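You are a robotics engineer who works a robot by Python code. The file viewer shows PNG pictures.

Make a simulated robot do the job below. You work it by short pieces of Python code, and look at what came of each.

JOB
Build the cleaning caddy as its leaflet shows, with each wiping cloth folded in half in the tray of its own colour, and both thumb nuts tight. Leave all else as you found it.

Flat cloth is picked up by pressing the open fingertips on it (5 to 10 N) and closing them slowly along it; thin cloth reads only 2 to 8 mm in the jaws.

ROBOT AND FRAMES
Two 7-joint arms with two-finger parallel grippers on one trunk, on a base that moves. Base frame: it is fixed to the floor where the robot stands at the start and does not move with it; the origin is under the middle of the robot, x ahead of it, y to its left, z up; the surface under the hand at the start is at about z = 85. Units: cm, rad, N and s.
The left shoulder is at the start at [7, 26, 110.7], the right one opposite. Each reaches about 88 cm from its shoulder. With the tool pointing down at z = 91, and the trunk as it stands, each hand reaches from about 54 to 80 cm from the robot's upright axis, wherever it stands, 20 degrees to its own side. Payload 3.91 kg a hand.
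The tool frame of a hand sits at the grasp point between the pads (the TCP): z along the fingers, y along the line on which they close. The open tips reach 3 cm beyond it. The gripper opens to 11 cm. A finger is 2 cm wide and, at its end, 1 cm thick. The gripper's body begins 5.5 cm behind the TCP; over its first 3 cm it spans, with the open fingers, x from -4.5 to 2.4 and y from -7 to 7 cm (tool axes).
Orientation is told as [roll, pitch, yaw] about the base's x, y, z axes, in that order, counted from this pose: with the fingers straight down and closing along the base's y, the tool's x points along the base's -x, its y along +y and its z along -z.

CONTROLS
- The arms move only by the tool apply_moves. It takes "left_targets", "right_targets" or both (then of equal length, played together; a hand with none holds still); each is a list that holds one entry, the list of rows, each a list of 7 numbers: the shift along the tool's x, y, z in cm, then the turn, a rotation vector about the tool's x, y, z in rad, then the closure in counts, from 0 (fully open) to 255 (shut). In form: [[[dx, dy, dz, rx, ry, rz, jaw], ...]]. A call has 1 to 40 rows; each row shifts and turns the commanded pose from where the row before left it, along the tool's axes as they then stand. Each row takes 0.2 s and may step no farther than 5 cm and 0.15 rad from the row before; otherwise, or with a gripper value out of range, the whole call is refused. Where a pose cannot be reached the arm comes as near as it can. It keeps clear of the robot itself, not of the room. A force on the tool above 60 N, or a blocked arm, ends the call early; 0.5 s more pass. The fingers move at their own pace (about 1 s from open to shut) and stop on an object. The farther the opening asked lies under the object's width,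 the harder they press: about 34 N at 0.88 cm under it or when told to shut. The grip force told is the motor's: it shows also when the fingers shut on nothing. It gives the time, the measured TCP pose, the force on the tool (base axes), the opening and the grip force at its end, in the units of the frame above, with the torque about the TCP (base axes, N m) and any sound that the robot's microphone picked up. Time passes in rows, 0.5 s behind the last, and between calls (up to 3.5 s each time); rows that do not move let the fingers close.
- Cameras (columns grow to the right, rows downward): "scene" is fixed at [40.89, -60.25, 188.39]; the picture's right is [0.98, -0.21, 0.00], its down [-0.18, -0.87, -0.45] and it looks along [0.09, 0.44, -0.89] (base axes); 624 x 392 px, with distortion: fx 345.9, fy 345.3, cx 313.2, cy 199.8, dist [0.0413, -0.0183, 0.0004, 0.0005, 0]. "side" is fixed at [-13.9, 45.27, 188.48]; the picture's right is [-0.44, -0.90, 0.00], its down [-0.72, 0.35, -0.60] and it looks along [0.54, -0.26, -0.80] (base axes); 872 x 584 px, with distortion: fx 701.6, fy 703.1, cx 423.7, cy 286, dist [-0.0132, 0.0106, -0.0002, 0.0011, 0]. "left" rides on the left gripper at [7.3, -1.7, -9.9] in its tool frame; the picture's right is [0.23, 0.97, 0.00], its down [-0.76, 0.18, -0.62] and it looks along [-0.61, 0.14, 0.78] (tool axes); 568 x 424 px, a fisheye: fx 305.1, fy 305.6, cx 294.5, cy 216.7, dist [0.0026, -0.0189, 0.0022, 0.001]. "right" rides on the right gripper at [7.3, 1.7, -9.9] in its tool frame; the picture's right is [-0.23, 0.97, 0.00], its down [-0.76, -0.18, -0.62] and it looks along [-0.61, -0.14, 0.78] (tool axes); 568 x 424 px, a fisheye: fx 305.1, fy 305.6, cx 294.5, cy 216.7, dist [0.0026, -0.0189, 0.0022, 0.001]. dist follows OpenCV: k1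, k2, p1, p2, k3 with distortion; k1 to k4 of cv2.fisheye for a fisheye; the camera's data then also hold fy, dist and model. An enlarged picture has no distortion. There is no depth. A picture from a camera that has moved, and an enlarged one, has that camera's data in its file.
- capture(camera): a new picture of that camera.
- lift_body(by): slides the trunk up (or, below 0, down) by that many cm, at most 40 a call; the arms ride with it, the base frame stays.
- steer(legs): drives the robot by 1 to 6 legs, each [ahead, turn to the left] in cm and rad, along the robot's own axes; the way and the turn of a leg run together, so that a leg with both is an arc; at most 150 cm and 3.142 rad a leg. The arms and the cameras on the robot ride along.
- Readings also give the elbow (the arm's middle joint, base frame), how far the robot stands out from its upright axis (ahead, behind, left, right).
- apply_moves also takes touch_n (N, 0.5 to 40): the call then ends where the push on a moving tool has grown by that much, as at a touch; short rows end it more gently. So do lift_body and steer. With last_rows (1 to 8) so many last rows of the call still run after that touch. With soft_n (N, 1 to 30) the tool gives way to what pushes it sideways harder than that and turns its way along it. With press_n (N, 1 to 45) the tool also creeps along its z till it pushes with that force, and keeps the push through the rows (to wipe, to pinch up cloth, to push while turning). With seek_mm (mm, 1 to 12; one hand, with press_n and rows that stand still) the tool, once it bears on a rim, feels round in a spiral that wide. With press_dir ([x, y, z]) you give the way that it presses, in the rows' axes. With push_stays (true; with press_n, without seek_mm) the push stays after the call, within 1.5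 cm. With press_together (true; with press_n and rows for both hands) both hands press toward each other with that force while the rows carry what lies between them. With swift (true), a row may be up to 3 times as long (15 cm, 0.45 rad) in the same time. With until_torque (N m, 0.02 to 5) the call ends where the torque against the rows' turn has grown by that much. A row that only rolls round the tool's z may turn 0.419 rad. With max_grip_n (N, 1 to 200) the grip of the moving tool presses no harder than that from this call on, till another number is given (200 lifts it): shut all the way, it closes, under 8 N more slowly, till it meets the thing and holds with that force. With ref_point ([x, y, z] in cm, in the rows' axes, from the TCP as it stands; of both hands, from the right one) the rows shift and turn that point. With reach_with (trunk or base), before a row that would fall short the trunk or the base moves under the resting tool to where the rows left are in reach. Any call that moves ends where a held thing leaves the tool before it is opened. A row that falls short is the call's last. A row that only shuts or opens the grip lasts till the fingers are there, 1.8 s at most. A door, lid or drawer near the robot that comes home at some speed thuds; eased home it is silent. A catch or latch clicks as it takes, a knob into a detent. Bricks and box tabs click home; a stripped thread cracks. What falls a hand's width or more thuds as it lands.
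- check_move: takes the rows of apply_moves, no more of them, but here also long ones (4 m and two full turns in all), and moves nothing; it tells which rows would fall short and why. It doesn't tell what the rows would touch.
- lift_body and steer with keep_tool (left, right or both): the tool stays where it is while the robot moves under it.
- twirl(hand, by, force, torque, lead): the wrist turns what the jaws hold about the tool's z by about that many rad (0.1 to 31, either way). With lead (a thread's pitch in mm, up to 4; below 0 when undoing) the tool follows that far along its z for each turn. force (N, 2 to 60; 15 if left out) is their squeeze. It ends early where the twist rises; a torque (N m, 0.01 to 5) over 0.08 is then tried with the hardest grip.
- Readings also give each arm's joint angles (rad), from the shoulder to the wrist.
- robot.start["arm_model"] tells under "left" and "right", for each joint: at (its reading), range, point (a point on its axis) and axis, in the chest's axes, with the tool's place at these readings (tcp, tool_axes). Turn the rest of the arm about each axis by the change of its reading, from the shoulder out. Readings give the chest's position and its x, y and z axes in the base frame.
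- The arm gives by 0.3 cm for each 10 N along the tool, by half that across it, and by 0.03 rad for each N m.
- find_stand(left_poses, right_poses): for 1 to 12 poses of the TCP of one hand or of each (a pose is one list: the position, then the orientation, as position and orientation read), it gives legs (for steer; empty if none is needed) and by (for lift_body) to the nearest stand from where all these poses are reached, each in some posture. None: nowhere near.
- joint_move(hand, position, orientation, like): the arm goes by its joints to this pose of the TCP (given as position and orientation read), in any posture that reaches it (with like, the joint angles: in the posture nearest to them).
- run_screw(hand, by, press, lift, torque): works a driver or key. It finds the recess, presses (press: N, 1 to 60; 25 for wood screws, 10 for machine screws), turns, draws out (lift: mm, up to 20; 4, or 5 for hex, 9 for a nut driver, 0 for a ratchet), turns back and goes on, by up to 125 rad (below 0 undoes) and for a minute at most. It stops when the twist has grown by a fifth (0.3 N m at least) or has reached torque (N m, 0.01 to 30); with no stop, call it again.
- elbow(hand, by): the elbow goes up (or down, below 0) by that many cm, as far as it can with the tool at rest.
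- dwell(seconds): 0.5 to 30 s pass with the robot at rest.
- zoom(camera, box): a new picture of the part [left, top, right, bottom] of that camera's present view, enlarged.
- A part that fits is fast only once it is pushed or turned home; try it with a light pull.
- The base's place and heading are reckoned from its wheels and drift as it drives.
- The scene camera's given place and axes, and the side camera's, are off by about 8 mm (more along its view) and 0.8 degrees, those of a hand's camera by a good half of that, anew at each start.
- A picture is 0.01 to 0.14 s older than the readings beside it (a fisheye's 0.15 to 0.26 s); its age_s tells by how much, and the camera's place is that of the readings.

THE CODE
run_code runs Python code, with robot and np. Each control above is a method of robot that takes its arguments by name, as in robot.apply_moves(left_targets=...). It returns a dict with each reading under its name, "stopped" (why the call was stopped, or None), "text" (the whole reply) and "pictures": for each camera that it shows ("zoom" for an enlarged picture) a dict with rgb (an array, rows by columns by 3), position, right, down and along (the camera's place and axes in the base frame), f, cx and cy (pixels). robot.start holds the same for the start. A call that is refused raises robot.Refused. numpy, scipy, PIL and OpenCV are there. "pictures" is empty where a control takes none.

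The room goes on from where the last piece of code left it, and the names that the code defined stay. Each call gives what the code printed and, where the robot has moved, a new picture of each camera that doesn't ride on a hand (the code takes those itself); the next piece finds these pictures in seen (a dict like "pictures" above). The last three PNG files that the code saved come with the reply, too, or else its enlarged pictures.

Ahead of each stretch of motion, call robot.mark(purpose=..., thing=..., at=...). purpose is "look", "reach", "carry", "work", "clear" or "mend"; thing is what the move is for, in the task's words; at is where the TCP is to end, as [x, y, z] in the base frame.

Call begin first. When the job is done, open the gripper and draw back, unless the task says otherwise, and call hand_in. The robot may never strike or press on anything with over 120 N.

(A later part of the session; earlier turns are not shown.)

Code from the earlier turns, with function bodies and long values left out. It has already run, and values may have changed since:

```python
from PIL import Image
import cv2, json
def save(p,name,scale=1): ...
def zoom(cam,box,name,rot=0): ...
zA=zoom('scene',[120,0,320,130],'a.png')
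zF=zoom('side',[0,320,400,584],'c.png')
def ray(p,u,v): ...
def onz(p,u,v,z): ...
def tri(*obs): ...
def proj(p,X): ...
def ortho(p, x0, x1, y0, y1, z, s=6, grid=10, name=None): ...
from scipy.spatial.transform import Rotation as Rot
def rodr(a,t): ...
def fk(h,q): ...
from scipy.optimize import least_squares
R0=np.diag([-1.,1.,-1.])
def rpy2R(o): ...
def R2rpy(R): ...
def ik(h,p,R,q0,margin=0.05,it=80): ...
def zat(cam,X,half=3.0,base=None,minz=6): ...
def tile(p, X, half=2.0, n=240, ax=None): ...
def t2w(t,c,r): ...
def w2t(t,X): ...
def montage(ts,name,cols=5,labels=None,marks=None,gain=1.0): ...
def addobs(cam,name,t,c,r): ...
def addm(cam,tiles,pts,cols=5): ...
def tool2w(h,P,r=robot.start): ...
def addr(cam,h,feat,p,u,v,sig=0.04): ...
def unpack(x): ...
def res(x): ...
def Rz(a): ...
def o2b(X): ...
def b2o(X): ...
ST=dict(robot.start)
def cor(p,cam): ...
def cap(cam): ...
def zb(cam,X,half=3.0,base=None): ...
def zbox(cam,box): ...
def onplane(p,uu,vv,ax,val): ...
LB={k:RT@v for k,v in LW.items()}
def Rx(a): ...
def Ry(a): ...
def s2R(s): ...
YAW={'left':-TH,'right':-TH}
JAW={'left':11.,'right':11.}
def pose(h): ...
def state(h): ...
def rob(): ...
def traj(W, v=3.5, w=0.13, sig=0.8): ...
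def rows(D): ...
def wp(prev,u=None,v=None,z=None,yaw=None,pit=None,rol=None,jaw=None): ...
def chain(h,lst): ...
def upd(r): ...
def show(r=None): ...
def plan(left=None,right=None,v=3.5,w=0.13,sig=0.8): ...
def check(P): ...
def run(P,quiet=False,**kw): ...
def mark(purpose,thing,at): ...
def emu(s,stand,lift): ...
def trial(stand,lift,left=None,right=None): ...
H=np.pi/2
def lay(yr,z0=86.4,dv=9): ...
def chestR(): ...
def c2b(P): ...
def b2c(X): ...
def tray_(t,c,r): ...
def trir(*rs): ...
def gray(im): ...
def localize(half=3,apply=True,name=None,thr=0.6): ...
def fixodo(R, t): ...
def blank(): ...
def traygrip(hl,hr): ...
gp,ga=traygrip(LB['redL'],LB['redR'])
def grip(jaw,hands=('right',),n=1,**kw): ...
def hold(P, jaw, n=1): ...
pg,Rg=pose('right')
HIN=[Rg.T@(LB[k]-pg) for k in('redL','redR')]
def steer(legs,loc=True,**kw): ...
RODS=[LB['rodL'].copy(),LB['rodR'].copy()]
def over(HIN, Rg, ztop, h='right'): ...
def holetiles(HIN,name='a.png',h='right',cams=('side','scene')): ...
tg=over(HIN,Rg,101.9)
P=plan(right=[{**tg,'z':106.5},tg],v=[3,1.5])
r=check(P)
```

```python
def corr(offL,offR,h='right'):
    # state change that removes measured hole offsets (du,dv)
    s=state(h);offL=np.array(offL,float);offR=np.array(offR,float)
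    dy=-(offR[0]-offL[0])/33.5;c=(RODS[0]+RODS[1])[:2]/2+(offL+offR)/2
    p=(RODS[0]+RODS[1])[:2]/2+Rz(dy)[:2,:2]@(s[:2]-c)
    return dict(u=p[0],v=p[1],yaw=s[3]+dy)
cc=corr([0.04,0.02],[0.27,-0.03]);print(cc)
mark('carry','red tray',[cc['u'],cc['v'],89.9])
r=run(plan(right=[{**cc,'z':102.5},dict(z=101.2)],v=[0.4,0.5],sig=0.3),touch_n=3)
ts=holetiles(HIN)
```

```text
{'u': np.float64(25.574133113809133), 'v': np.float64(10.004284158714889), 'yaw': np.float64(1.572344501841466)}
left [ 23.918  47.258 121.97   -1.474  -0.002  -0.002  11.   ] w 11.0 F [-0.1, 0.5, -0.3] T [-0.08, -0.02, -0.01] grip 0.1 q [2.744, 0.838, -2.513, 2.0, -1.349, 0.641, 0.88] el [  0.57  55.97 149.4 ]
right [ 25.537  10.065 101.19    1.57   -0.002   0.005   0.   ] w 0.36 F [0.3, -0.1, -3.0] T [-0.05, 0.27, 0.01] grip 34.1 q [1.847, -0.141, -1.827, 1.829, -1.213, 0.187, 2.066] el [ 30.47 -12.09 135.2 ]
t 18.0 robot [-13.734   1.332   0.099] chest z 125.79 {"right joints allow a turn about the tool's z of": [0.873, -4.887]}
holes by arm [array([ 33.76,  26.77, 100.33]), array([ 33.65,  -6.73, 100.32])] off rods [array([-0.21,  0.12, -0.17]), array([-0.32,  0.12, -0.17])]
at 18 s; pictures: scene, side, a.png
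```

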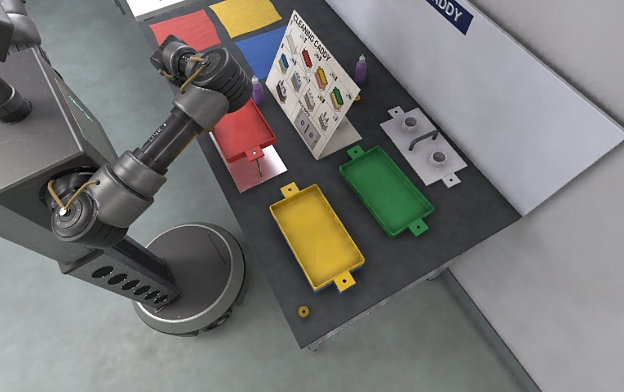

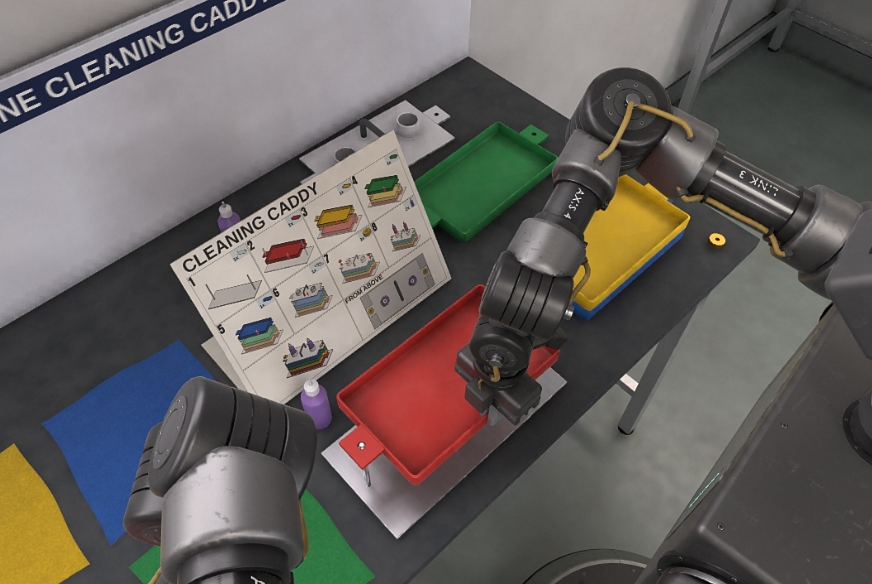

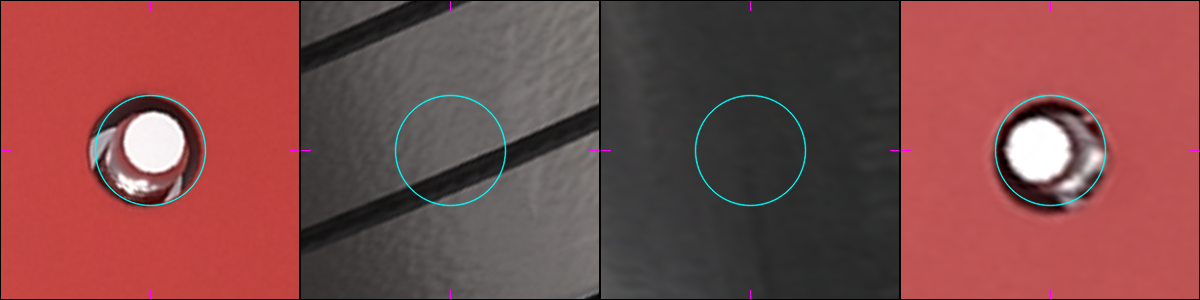

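```python
r=run(plan(right=[dict(z=90.6)],v=2.0),touch_n=6)
if not r['stopped']:
    r=run(plan(right=[dict(z=89.6)],v=0.25,sig=0),touch_n=3)
ts=holetiles(HIN)
```

```text
left [ 23.896  47.254 121.98   -1.474  -0.002  -0.002  11.   ] w 11.0 F [-0.2, 0.5, -0.1] T [-0.07, -0.04, -0.01] grip 0.1 q [2.744, 0.838, -2.513, 2.0, -1.347, 0.641, 0.88] el [  0.57  55.97 149.4 ]
right [25.623 10.006 90.57   1.57  -0.002  0.005  0.   ] w 0.36 F [-0.1, 0.3, -2.8] T [-0.11, 0.22, 0.01] grip 34.3 q [1.644, -0.185, -1.993, 1.724, -1.126, 0.002, 1.993] el [ 31.14 -10.62 127.3 ]
t 22.8 robot [-13.734   1.332   0.099] chest z 125.8 {"right joints allow a turn about the tool's z of": [1.047, -3.491]}
STOPPED: stopped in row 4 (right hand): the force on the tool changed by as much as was asked; the commanded pose now lies on the row's line, as far along as the tool got
left [ 23.905  47.251 121.96   -1.474  -0.002  -0.002  11.   ] w 11.0 F [0.2, 0.1, 0.2] T [0.0, 0.01, 0.0] grip 0.1 q [2.744, 0.838, -2.513, 2.0, -1.347, 0.641, 0.88] el [  0.57  55.97 149.4 ]
right [25.641 10.064 89.97   1.57  -0.005  0.005  0.   ] w 0.36 F [-0.1, -0.1, -2.4] T [0.07, 0.17, 0.05] grip 34.0 q [1.632, -0.187, -2.0, 1.716, -1.122, -0.009, 1.988] el [ 31.17 -10.53 126.8 ]
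t 24.2 robot [-13.734   1.332   0.099] chest z 125.8 {"right joints allow a turn about the tool's z of": [1.047, -3.491], 'stopped in row 4 (right hand)': "the force on the tool changed by as much as was asked; the commanded pose now lies on the row's line, as far along as the tool got"}
holes by arm [array([33.87, 26.77, 89.13]), array([33.76, -6.73, 89.13])] off rods [array([ -0.11,   0.12, -11.36]), array([ -0.21,   0.12, -11.37])]
at 24 s; pictures: scene, side, a.png
```

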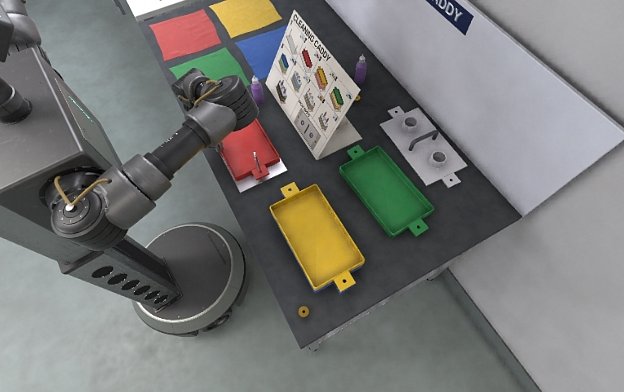

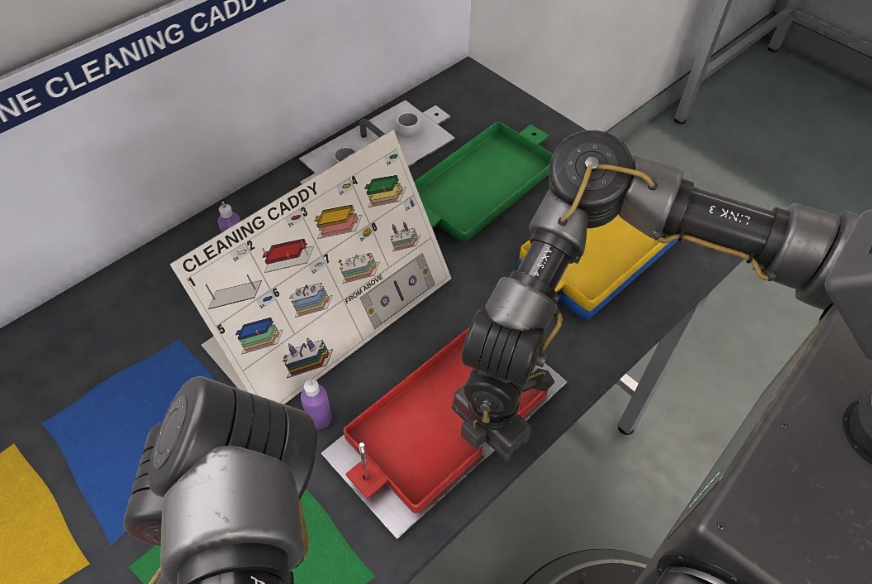

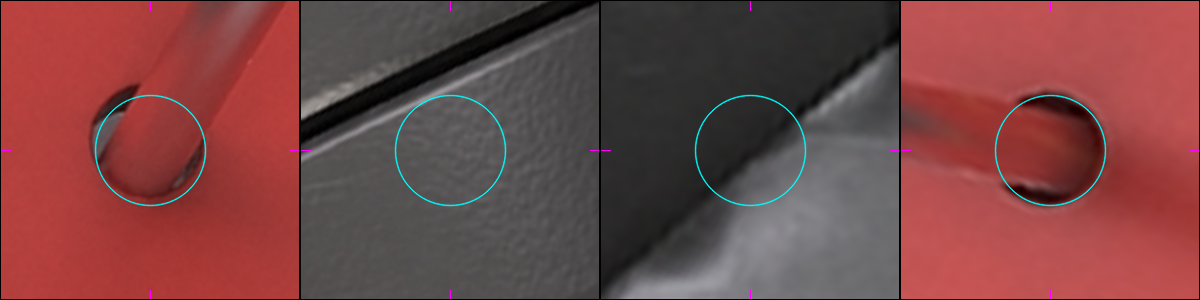

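```python
s=state('right')
mark('clear','red tray',[30,2,110])
P=plan(right=[dict(z=95),dict(u=30,v=2,z=110,jaw=4.5)],v=[2.5,3.5])
D=P['right'];D[:,6]=np.maximum(D[:,6],3);P={'right':np.vstack([s,wp(s,jaw=3),D[1:]])}
run(P)
COL={'red':lambda h,s:((h<10)|(h>170))&(s>90),'yellow':lambda h,s:(h>15)&(h<33)&(s>90),'green':lambda h,s:(h>50)&(h<85)&(s>80),'blue':lambda h,s:(h>100)&(h<120)&(s>95)}
def cloth(p,col,c0,z=85.41,half=17,s=16):
    t=tile(p,[c0[0],c0[1],z],half=half,n=2*half*s);hsv=cv2.cvtColor(t['im'],cv2.COLOR_RGB2HSV)
    m=COL[col](hsv[...,0],hsv[...,1]).astype(np.uint8);m=cv2.morphologyEx(m,cv2.MORPH_OPEN,np.ones((3,3)))
    cn=max(cv2.findContours(m,cv2.RETR_EXTERNAL,cv2.CHAIN_APPROX_NONE)[0],key=cv2.contourArea)
    M=cv2.moments(cn);c=t2w(t,M['m10']/M['m00'],M['m01']/M['m00']);P=np.array([t2w(t,*q) for q in cn[:,0]])[:,:2]
    K=[P[np.argmax((P-c[:2])@d)] for d in((1,1),(1,-1),(-1,-1),(-1,1))];t['marks']=[w2t(t,np.r_[k,z]) for k in K]
    e=(K[0]-K[1])+(K[3]-K[2]);f=(K[0]-K[3])+(K[1]-K[2]);a=(np.arctan2(-e[0],e[1])+np.arctan2(f[1],f[0]))/2
    print(col,'centroid',c[:2],'area %.0f'%(M['m00']*t['s']**2),'corner mean',np.mean(K,0),'rot %.3f'%a,K);return t,c[:2],a,np.array(K)
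CL={}
for col,c0 in(('red',(36.3,75.6)),('yellow',(65,75.6)),('green',(36.1,46.8))):
    CL[col]=cloth(zb('scene',[*c0,85.4],half=15),col,c0)
CL['blue']=cloth(cor(zF,'side'),'blue',(64.9,46.7))
montage([x[0] for x in CL.values()],'a.png',cols=2)
```

```text
left [ 23.861  47.244 121.99   -1.474  -0.002  -0.002  11.   ] w 11.0 F [0.0, 0.0, 0.0] T [0.02, 0.0, 0.0] grip 0.1 q [2.744, 0.838, -2.513, 1.998, -1.349, 0.641, 0.88] el [  0.57  55.97 149.4 ]
right [ 29.902   1.934 110.03    1.57   -0.003   0.002   4.5  ] w 4.37 F [-0.2, -0.2, 0.0] T [0.03, -0.03, 0.0] grip 0.0 q [2.059, 0.105, -1.831, 1.943, -1.199, 0.374, 1.944] el [ 29.38 -21.5  142.9 ]
t 27.4 robot [-13.734   1.332   0.099] chest z 125.79 {"right joints allow a turn about the tool's z of": [1.047, -5.061]}
red centroid [39.15 79.31] area 269 corner mean [36.05 78.35] rot -0.155 [array([48.86, 87.47]), array([47.55, 62.47]), array([23.8 , 74.66]), array([23.99, 88.79])]
yellow centroid [64.17 74.31] area 555 corner mean [64.91 73.29] rot -0.091 [array([77.88, 78.6 ]), array([77.38, 63.35]), array([52.38, 63.1 ]), array([52. , 88.1])]
green centroid [25.67 52.4 ] area 33 corner mean [24.57 53.52] rot 0.229 [array([24.35, 58.92]), array([26.98, 48.8 ]), array([23.85, 47.3 ]), array([23.1 , 59.05])]
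blue centroid [65.14 46.61] area 620 corner mean [64.76 46.9 ] rot -0.042 [array([77.9, 58.7]), array([76.84, 33.95]), array([51.71, 35.14]), array([52.59, 59.83])]
at 27 s; pictures: scene, side, a.png
```

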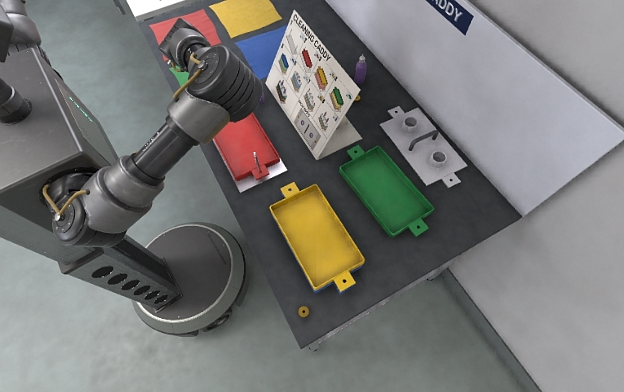

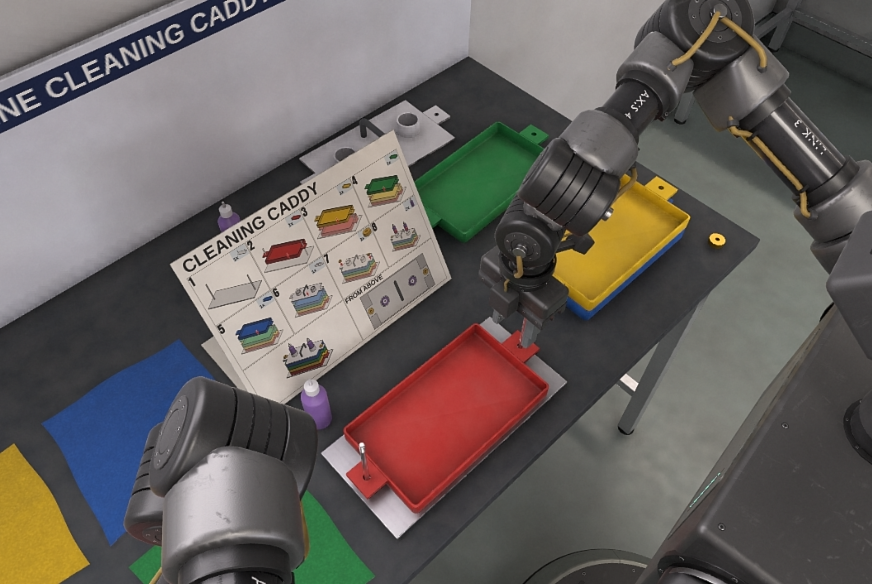

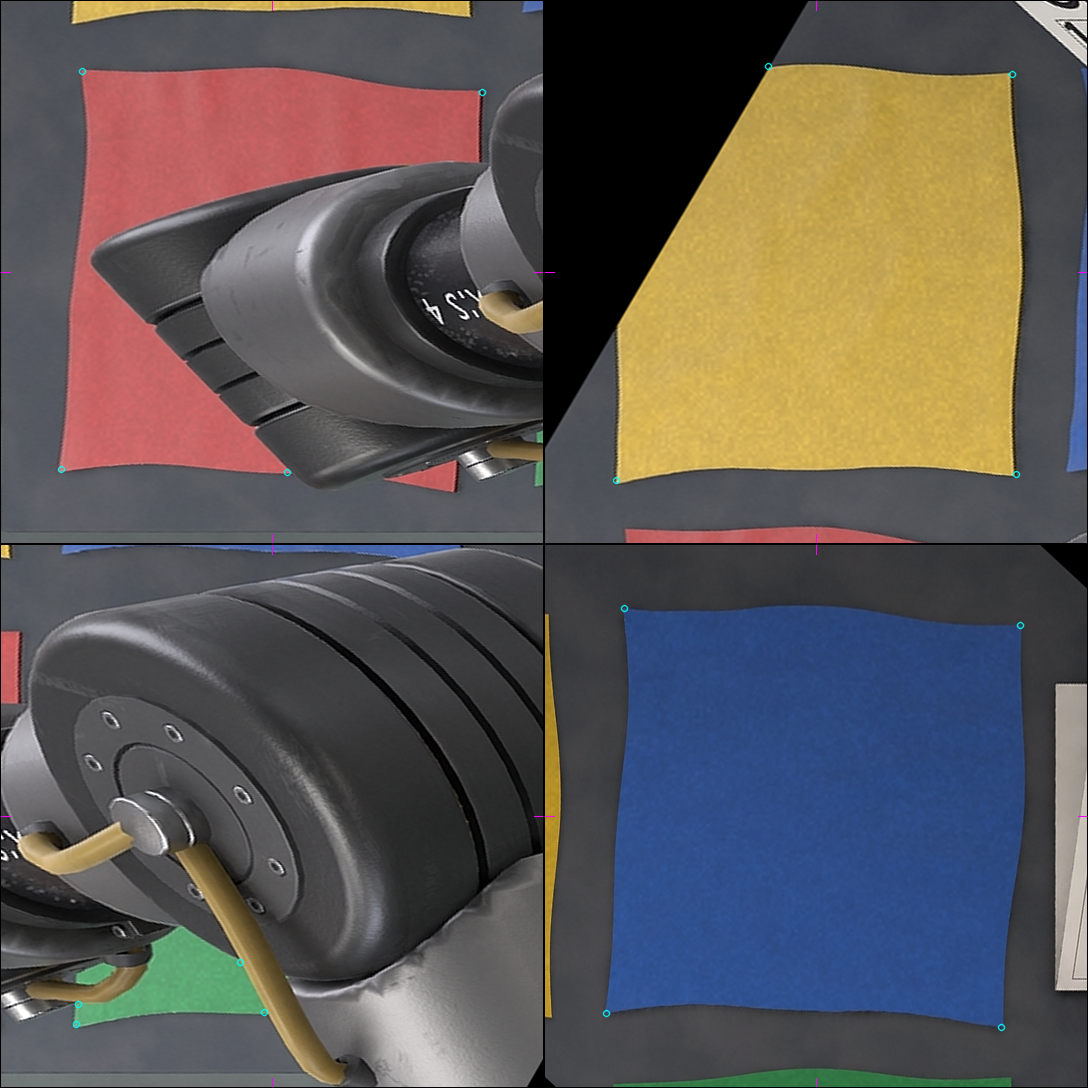

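```python
mark('reach','red wiping cloth',[45,75,89])
r=steer([[0,1.1],[38,0]],loc=False);localize(name='loc.png',apply=False)
```

```text
left [-25.949  90.463 121.92   -0.353  -0.002  -0.001  11.   ] w 11.0 F [0.2, 0.1, -0.3] T [0.0, 0.02, -0.01] grip 0.1 q [2.742, 0.838, -2.512, 1.998, -1.349, 0.641, 0.88] el [-44.02  73.19 149.4 ]
right [ 17.49   76.226 109.96    2.691   0.      0.004   4.5  ] w 4.37 F [-0.4, 0.1, -0.1] T [0.0, -0.06, 0.0] grip 0.0 q [2.059, 0.105, -1.831, 1.941, -1.201, 0.375, 1.941] el [ 38.27  65.46 142.9 ]
t 33.0 robot [-1.345 36.158  1.219] chest z 125.79 {}
[]
too few [] []
at 33 s; pictures: scene, side
```

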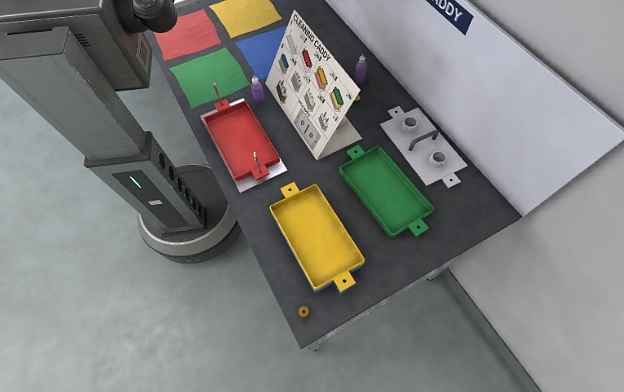

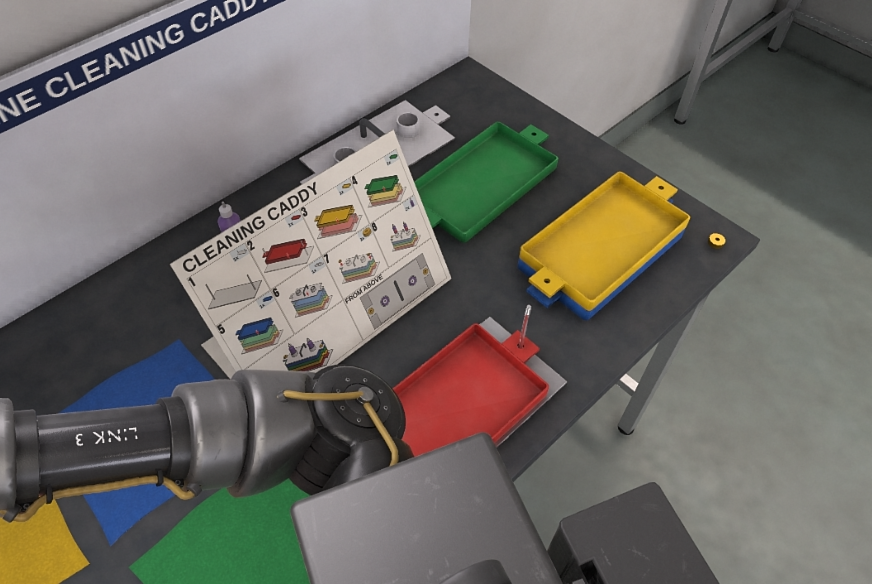

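```python
for col,c0 in(('red',(36.3,75.6)),('green',(36.1,46.8))):
    CL[col]=cloth(zb('scene',[*c0,85.4],half=15),col,c0)
c=cap('right');save(c,'r.png',1.5)
t=tile(c,[36.3,75.6,85.41],half=17,n=544);t['marks']=[w2t(t,np.r_[k,85.41]) for k in CL['red'][3]]
montage([CL['red'][0],CL['green'][0],t],'a.png',cols=3)
```

```text
red centroid [37.01 74.11] area 546 corner mean [35.89 74.38] rot -0.015 [array([48.92, 87.35]), array([47.55, 62.47]), array([22.61, 64.1 ]), array([24.49, 83.6 ])]
green centroid [36.16 46.63] area 606 corner mean [35.74 46.74] rot 0.009 [array([48.04, 59.17]), array([48.35, 34.42]), array([23.48, 34.3 ]), array([23.1 , 59.05])]
at 33 s; pictures: r.png, a.png
```

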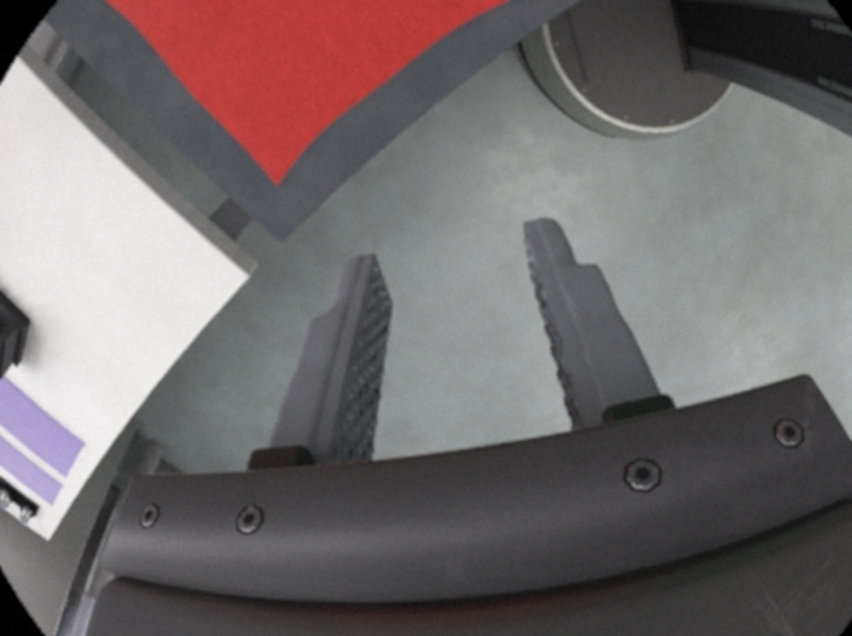

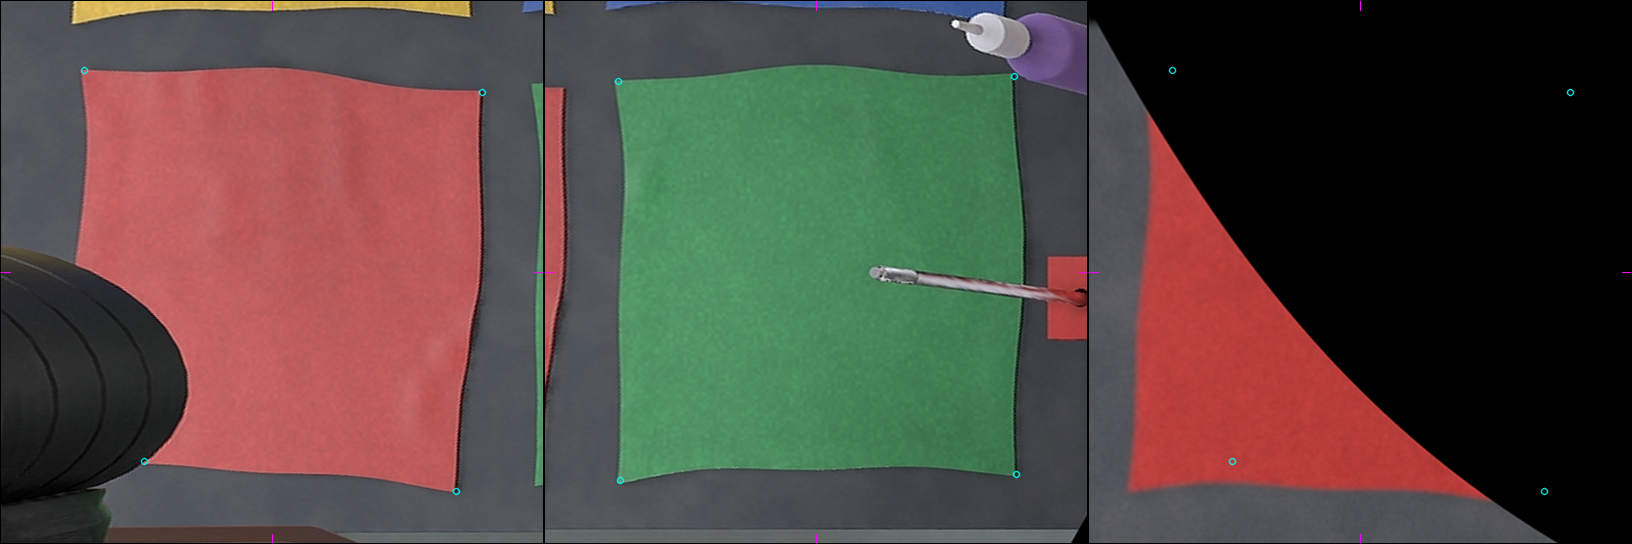

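```python
from scipy.spatial import cKDTree
def outline(p,col,c0,z=85.41,half=17,s=16):
    t=tile(p,[c0[0],c0[1],z],half=half,n=int(2*half*s));hsv=cv2.cvtColor(t['im'],cv2.COLOR_RGB2HSV)
    m=COL[col](hsv[...,0],hsv[...,1]).astype(np.uint8);m=cv2.morphologyEx(m,cv2.MORPH_OPEN,np.ones((3,3)))
    bad=cv2.dilate((t['im'].max(2)<6).astype(np.uint8),np.ones((13,13)));bad[:3]=bad[-3:]=1;bad[:,:3]=bad[:,-3:]=1
    P=[t2w(t,*q)[:2] for cn in cv2.findContours(m,cv2.RETR_EXTERNAL,cv2.CHAIN_APPROX_NONE)[0] if cv2.contourArea(cn)>300 for q in cn[:,0] if not bad[q[1],q[0]]]
    return np.array(P).reshape(-1,2),t
def sqdist(P,c,a):
    Q=(P-c)@Rz(a)[:2,:2];return np.abs(np.abs(Q).max(1)-12.5)
MOD={}
P1,_=outline(CL['red'][0]['p'],'red',(36.3,75.6));P2,_=outline(cor(zA,'scene'),'red',(36.3,75.6))
Pm=np.vstack([P1,P2]);MOD['red']=Pm[sqdist(Pm,np.array([36.1,75.4]),-0.056)<0.75]
MOD['green']=outline(CL['green'][0]['p'],'green',(36.1,46.8))[0];MOD['blue']=outline(CL['blue'][0]['p'],'blue',(64.9,46.7))[0]
Pm=np.vstack([outline(CL['yellow'][0]['p'],'yellow',(65,75.6))[0],outline(cor(zF,'side'),'yellow',(65,75.6))[0]]);MOD['yellow']=Pm[sqdist(Pm,np.array([65.1,75.4]),0.005)<0.75]
CC={'red':(36.3,75.6),'green':(36.1,46.8),'blue':(64.9,46.7),'yellow':(65,75.6)}
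def locl(cols,hands=('left','right'),apply=True,name='loc.png',init=(0,0),rotsig=0.02):
    Ob=[];tl=[]
    for h in hands:
        c=cap(h)
        for col in cols:
            P,t=outline(c,col,CC[col]);Ob.append(P);t['col']=col;tl.append(t)
    P=np.vstack(Ob)[::2];M=np.vstack([MOD[c] for c in cols]);tr=cKDTree(M);c0=P.mean(0)
    def f(x): return np.r_[tr.query((P-c0)@Rz(x[2])[:2,:2].T+c0+x[:2])[0],x[2]/rotsig*0.5]
    best=min((least_squares(f,[init[0]+a,init[1]+b,0],loss='cauchy',f_scale=0.15,diff_step=None,x_scale=[1,1,.05]) for a in(-1,0,1) for b in(-1,0,1)),key=lambda s:s.cost)
    x=best.x;dd=f(x)[:-1];print('shift',x[:2],'at',c0,'turn %.4f'%x[2],'inliers %d of %d'%((dd<0.15).sum(),len(dd)),'med %.3f'%np.median(dd))
    R=Rz(x[2]);t=np.r_[c0+x[:2],0]-R@np.r_[c0,0]
    for q in tl: q['marks']=[(*w2t(q,R.T@(np.r_[m,85.41]-t)),1) for m in MOD[q['col']][::12]]
    montage(tl,name,cols=2)
    if apply: fixodo(R,t)
locl(['red'],hands=('right',),init=(1.4,-1.4));show()
```

```text
shift [ 1.23 -1.35] at [28.61 84.43] turn -0.0177 inliers 355 of 356 med 0.027
left [-24.6    90.073 121.92   -0.37   -0.002  -0.001  11.   ] w 11.0 F [0.2, 0.1, -0.3] T [0.0, 0.02, -0.01] grip 0.1 q [2.742, 0.838, -2.512, 1.998, -1.349, 0.641, 0.88] el [-42.97  73.12 149.4 ]
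right [ 18.581  75.07  109.96    2.674   0.      0.004   4.5  ] w 4.37 F [-0.4, 0.1, -0.1] T [0.0, -0.06, 0.0] grip 0.0 q [2.059, 0.105, -1.831, 1.941, -1.201, 0.375, 1.941] el [ 39.17  63.94 142.9 ]
t 33.0 robot [-0.961 35.341  1.202] chest z 125.79 {}
at 33 s; pictures: loc.png
```

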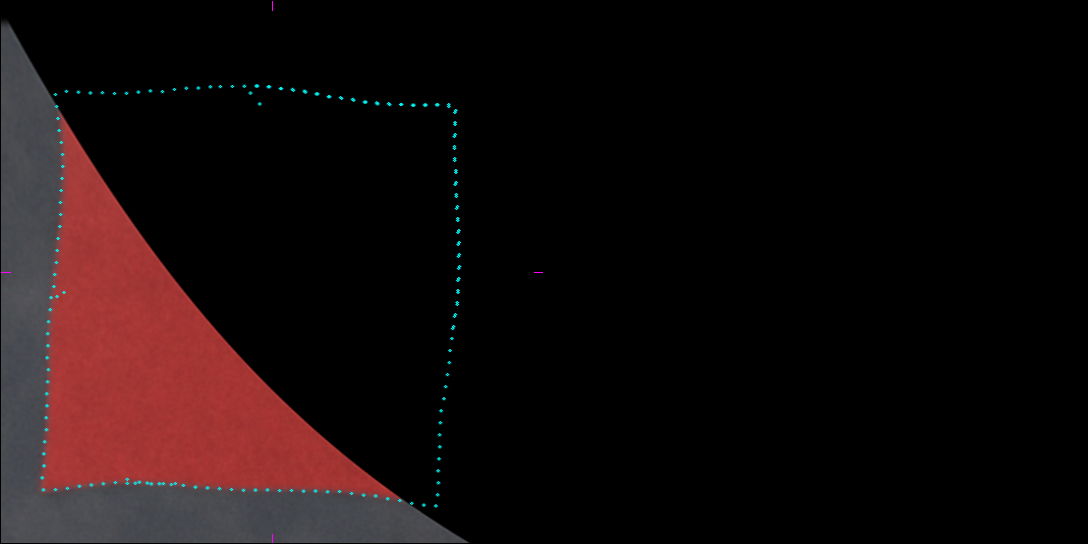

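```python
def foldline(col,c0,a,d=8.5):
    # a: bench direction of the fold line; returns the two pinch points (-d, +d) on the cloth's middle line
    e=np.array([np.cos(a),np.sin(a)]);n=np.array([-e[1],e[0]]);Q=np.stack([(MOD[col]-c0)@e,(MOD[col]-c0)@n],1);S=[];Mi=[]
    for s in np.arange(-11,11.1,1):
        k=Q[np.abs(Q[:,0]-s)<0.5];lo=k[k[:,1]<-11];hi=k[k[:,1]>11]
        if len(lo) and len(hi): S.append(s);Mi.append((np.median(lo[:,1])+np.median(hi[:,1]))/2)
    b,m=np.polyfit(S,Mi,1);k=Q[np.abs(Q[:,1])<11];s0=(np.mean(k[k[:,0]>11][:,0])+np.mean(k[k[:,0]<-11][:,0]))/2
    return [np.array(c0)+e*(s0+x)+n*(m+b*(s0+x)) for x in(-d,d)],a+b
(pl,pr),fa=foldline('red',np.array(CC['red']),-0.056);print(pl,pr,fa)
P=plan(left=[dict(u=pl[0]-4,v=pl[1]+1,z=100,yaw=fa,pit=0,rol=0,jaw=5),dict(u=pl[0],v=pl[1],z=93)],right=[dict(u=pr[0]-1,v=pr[1],z=100,yaw=np.pi+fa,pit=0,rol=0,jaw=5),dict(u=pr[0],v=pr[1],z=93)],v=[4,2.5])
r=check(P)
if 'every row' in r['text']:
    mark('reach','red wiping cloth',[*pr,88.4]);run(P);locl(['red'],apply=False)
    Image.fromarray(np.hstack([cap('left')['rgb'],cap('right')['rgb']])).save('h.png')
```

```text
[27.73 76.01] [44.69 74.76] -0.07345870553097897
20 rows: every row is in reach
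left [27.664 75.99  93.01  -0.072 -0.     0.003  5.   ] w 5.21 F [-0.3, 0.2, 0.1] T [-0.02, -0.03, 0.0] grip 0.0 q [1.684, -0.384, -2.051, 1.199, -1.115, 0.278, 1.922] el [  5.42  77.15 128.5 ]
right [44.691 74.585 93.07   3.068  0.    -0.002  5.   ] w 4.96 F [0.4, 0.0, 0.1] T [0.0, 0.05, 0.01] grip 0.0 q [1.791, 0.564, -2.215, 1.737, -1.025, 0.101, 0.843] el [ 54.81  56.8  131.5 ]
t 37.4 robot [-0.967 35.322  1.202] chest z 126.04 {"left joints allow a turn about the tool's z of": [4.887, -1.222], "right joints allow a turn about the tool's z of": [2.269, -3.84]}
shift [0.34 0.15] at [35.68 74.89] turn -0.0073 inliers 487 of 1903 med 2.331
at 37 s; pictures: scene, side, loc.png, h.png
```

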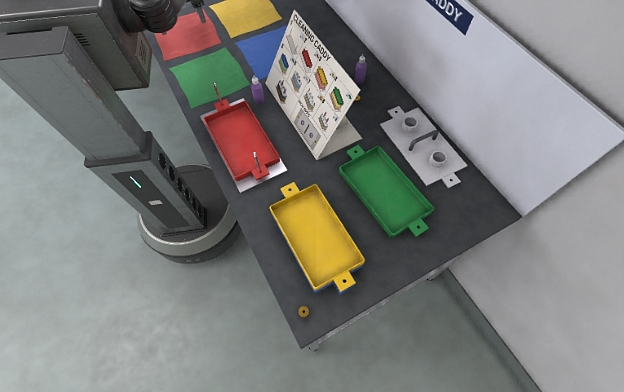

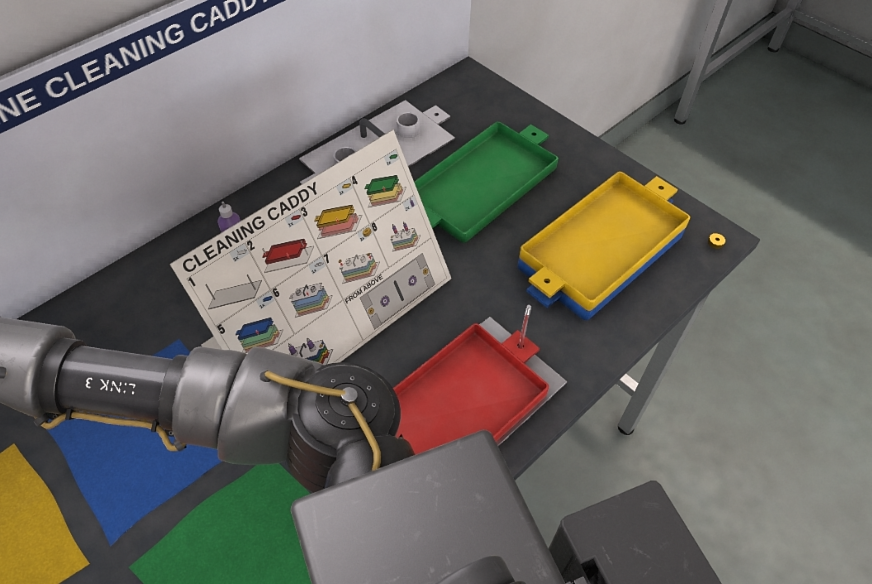

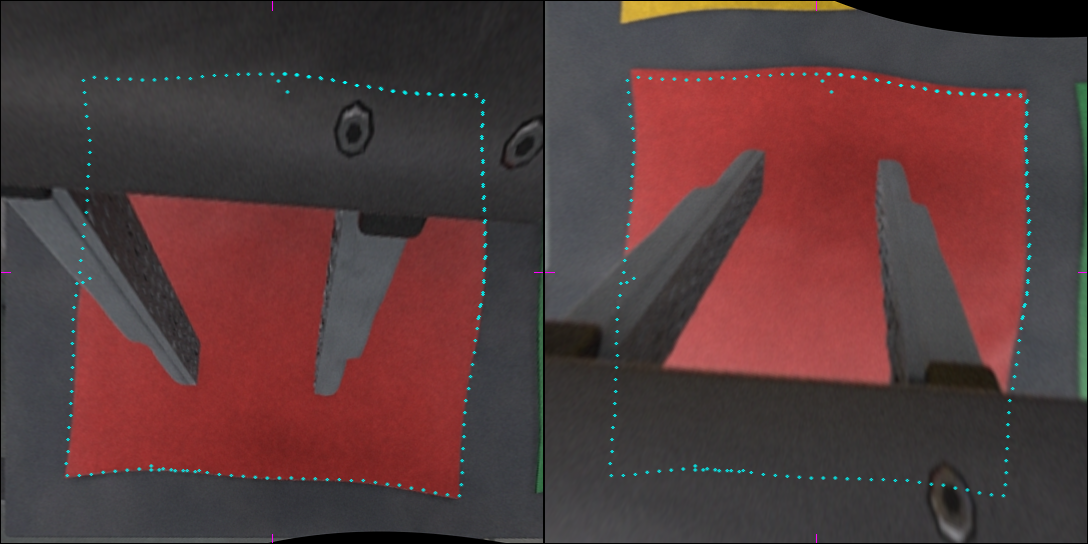

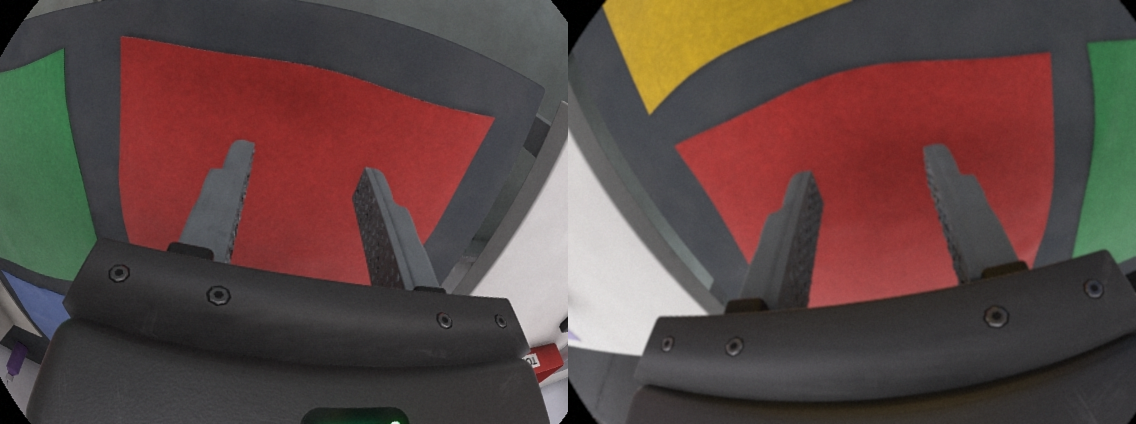

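```python
fixodo(np.eye(3),np.array([0.15,0.2,0]))
def pinch(pl,pr,yl,yr,w=5,F=7):
    P=plan(left=[dict(u=pl[0],v=pl[1],z=88.8,yaw=yl,pit=0,rol=0,jaw=w)],right=[dict(u=pr[0],v=pr[1],z=88.8,yaw=yr,pit=0,rol=0,jaw=w)],v=2)
    r=run(P)
    if r['stopped']: return r
    c=int(round(255*(1-w/11)));rw=[[0,0,0,0,0,0,c]]*5+[[0,0,0,0,0,0,int(x)] for x in np.linspace(c,255,11)[1:]]
    r=robot.apply_moves(left_targets=[rw],right_targets=[rw],press_n=F);upd(r);JAW['left']=JAW['right']=0;show(r);return r
def hands(name='h.png'): Image.fromarray(np.hstack([cap('left')['rgb'],cap('right')['rgb']])).save(name)
r=pinch(pl,pr,fa,np.pi+fa);hands();zoom('scene',[140,0,250,70],'a.png');
```

```text
left [27.773 76.003 88.76  -0.072  0.002  0.003  5.   ] w 5.21 F [-0.3, -0.1, -0.1] T [0.01, -0.03, 0.0] grip 0.0 q [1.576, -0.393, -2.058, 1.127, -1.127, 0.204, 1.864] el [  5.82  77.16 124.5 ]
right [44.724 74.845 88.81   3.07   0.    -0.002  5.   ] w 4.96 F [0.0, 0.1, 0.0] T [-0.01, 0.0, 0.01] grip 0.1 q [1.681, 0.559, -2.178, 1.677, -1.016, 0.038, 0.803] el [ 54.96  57.63 127.7 ]
t 38.9 robot [-0.817 35.522  1.202] chest z 125.76 {"left joints allow a turn about the tool's z of": [4.887, -1.396], "right joints allow a turn about the tool's z of": [2.269, -3.84]}
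left [27.754 75.915 88.16  -0.073 -0.003 -0.002  0.   ] w 0.84 F [-0.5, 1.3, 6.6] T [-0.02, -0.02, 0.0] grip 33.8 q [1.559, -0.394, -2.061, 1.112, -1.121, 0.201, 1.85] el [  5.82  77.16 123.9 ]
right [44.648 74.681 88.22   3.068 -0.005  0.002  0.   ] w 0.78 F [0.5, -2.5, 7.5] T [-0.09, -0.07, -0.01] grip 10.3 q [1.665, 0.557, -2.176, 1.672, -1.012, 0.023, 0.801] el [ 54.96  57.63 127.2 ]
t 48.7 robot [-0.817 35.522  1.202] chest z 125.76 {'left_mean force': [-0.24, 0.53, 6.26], 'right_mean force': [0.64, -1.75, 6.75], "left joints allow a turn about the tool's z of": [4.887, -1.396], "right joints allow a turn about the tool's z of": [2.269, -3.84]}
at 49 s; pictures: scene, side, h.png, a.png
```

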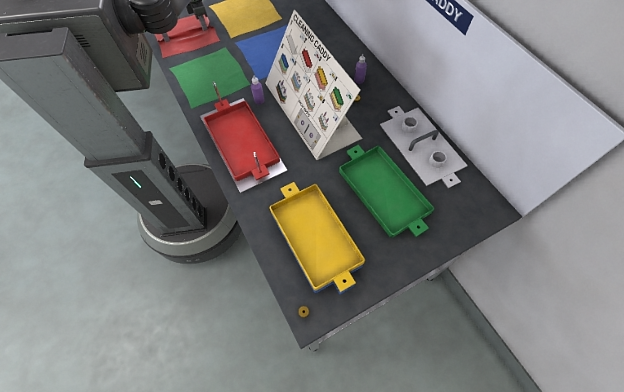

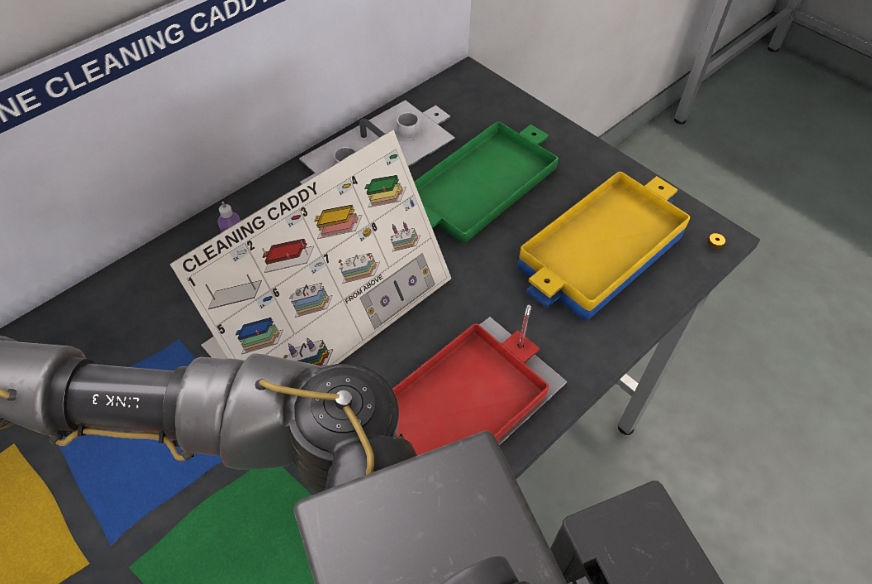

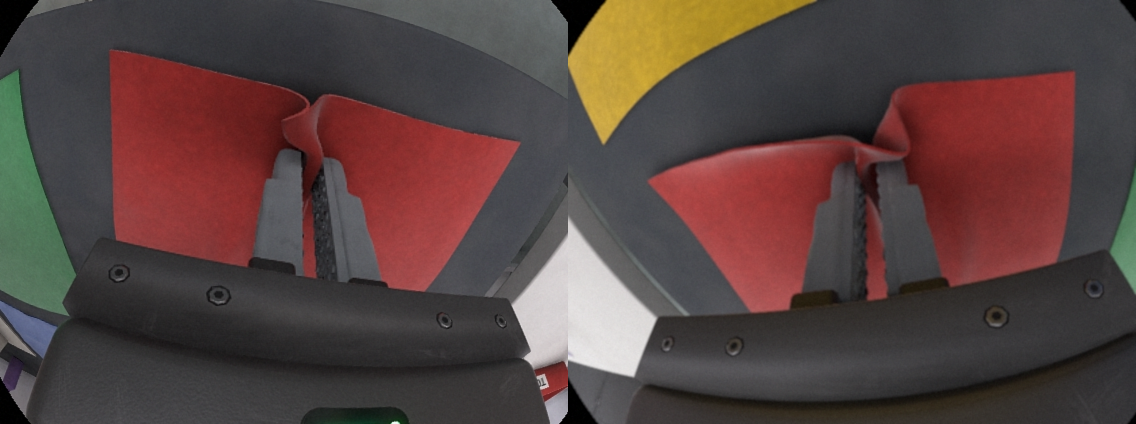

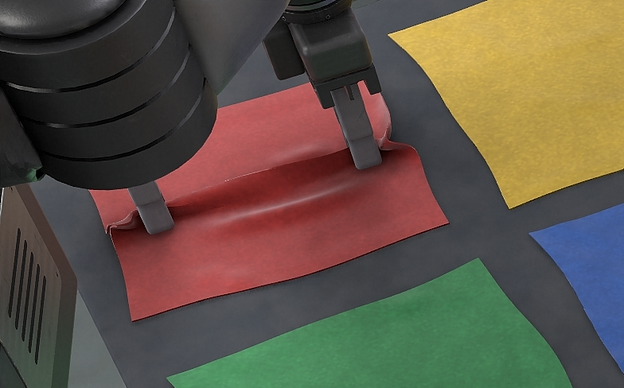

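```python
mark('work','red wiping cloth',[44.7,74.7,116])
P=plan(left=[dict(z=92),dict(z=116)],right=[dict(z=92),dict(z=116)],v=[1.2,2.5]);r=check(P)
if 'every row' in r['text']: run(P)
hands();zoom('scene',[110,0,250,88],'a.png');
```

```text
16 rows: every row is in reach
left [ 27.833  76.026 115.66   -0.073   0.003  -0.002   0.   ] w 0.81 F [0.5, 0.3, -0.2] T [-0.02, -0.02, 0.01] grip 33.9 q [2.162, -0.351, -1.901, 1.223, -1.248, 0.703, 1.892] el [  2.94  73.28 144.3 ]
right [ 44.714  74.754 115.73    3.068  -0.002   0.004   0.   ] w 0.22 F [-0.6, 0.0, -0.3] T [-0.01, 0.01, 0.01] grip 34.4 q [2.271, 0.548, -2.183, 1.772, -1.25, 0.525, 0.829] el [ 52.3   51.56 146.2 ]
t 52.3 robot [-0.817 35.522  1.202] chest z 125.88 {"left joints allow a turn about the tool's z of": [0.0, -1.222], "right joints allow a turn about the tool's z of": [2.094, -3.84]}
at 53 s; pictures: scene, side, h.png, a.png
```

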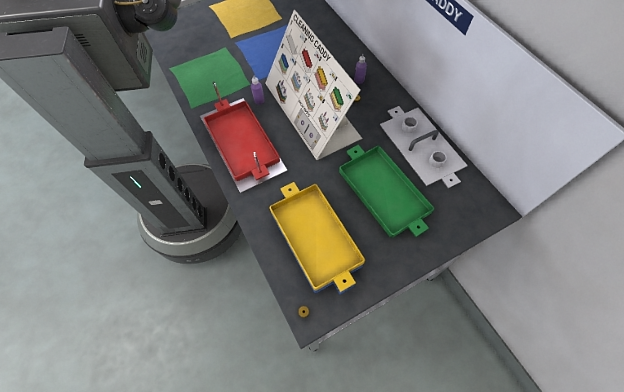

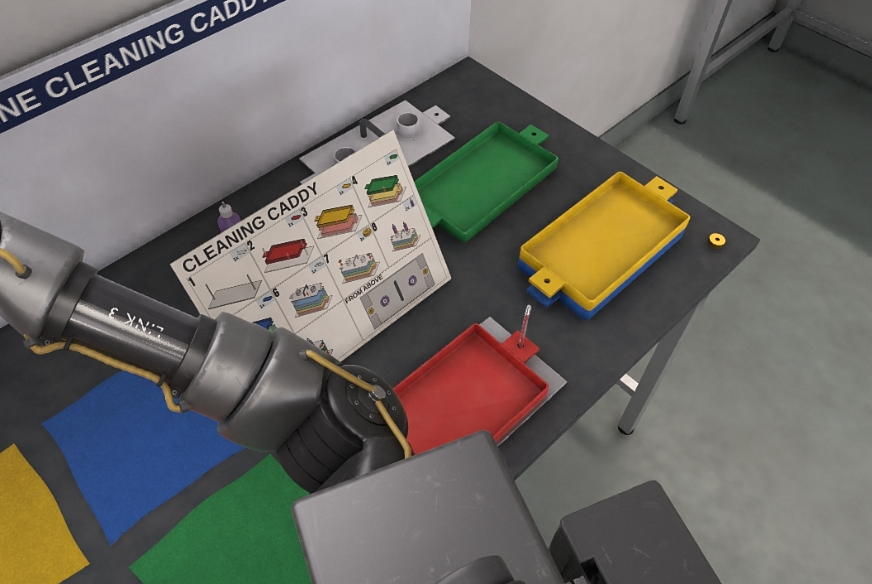

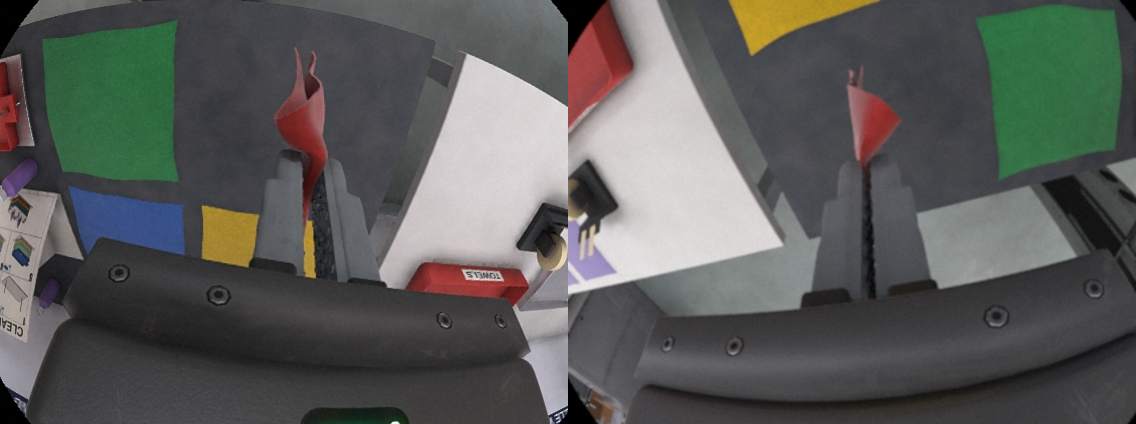

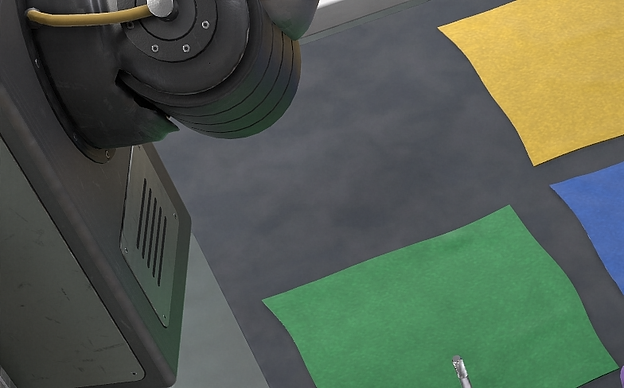

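```python
a=zbox('left',[220,30,390,250]);b=zbox('right',[210,40,380,260])
Image.fromarray(np.hstack([a['rgb'],b['rgb']])).save('h.png')
```

```text
at 53 s; pictures: h.png
```

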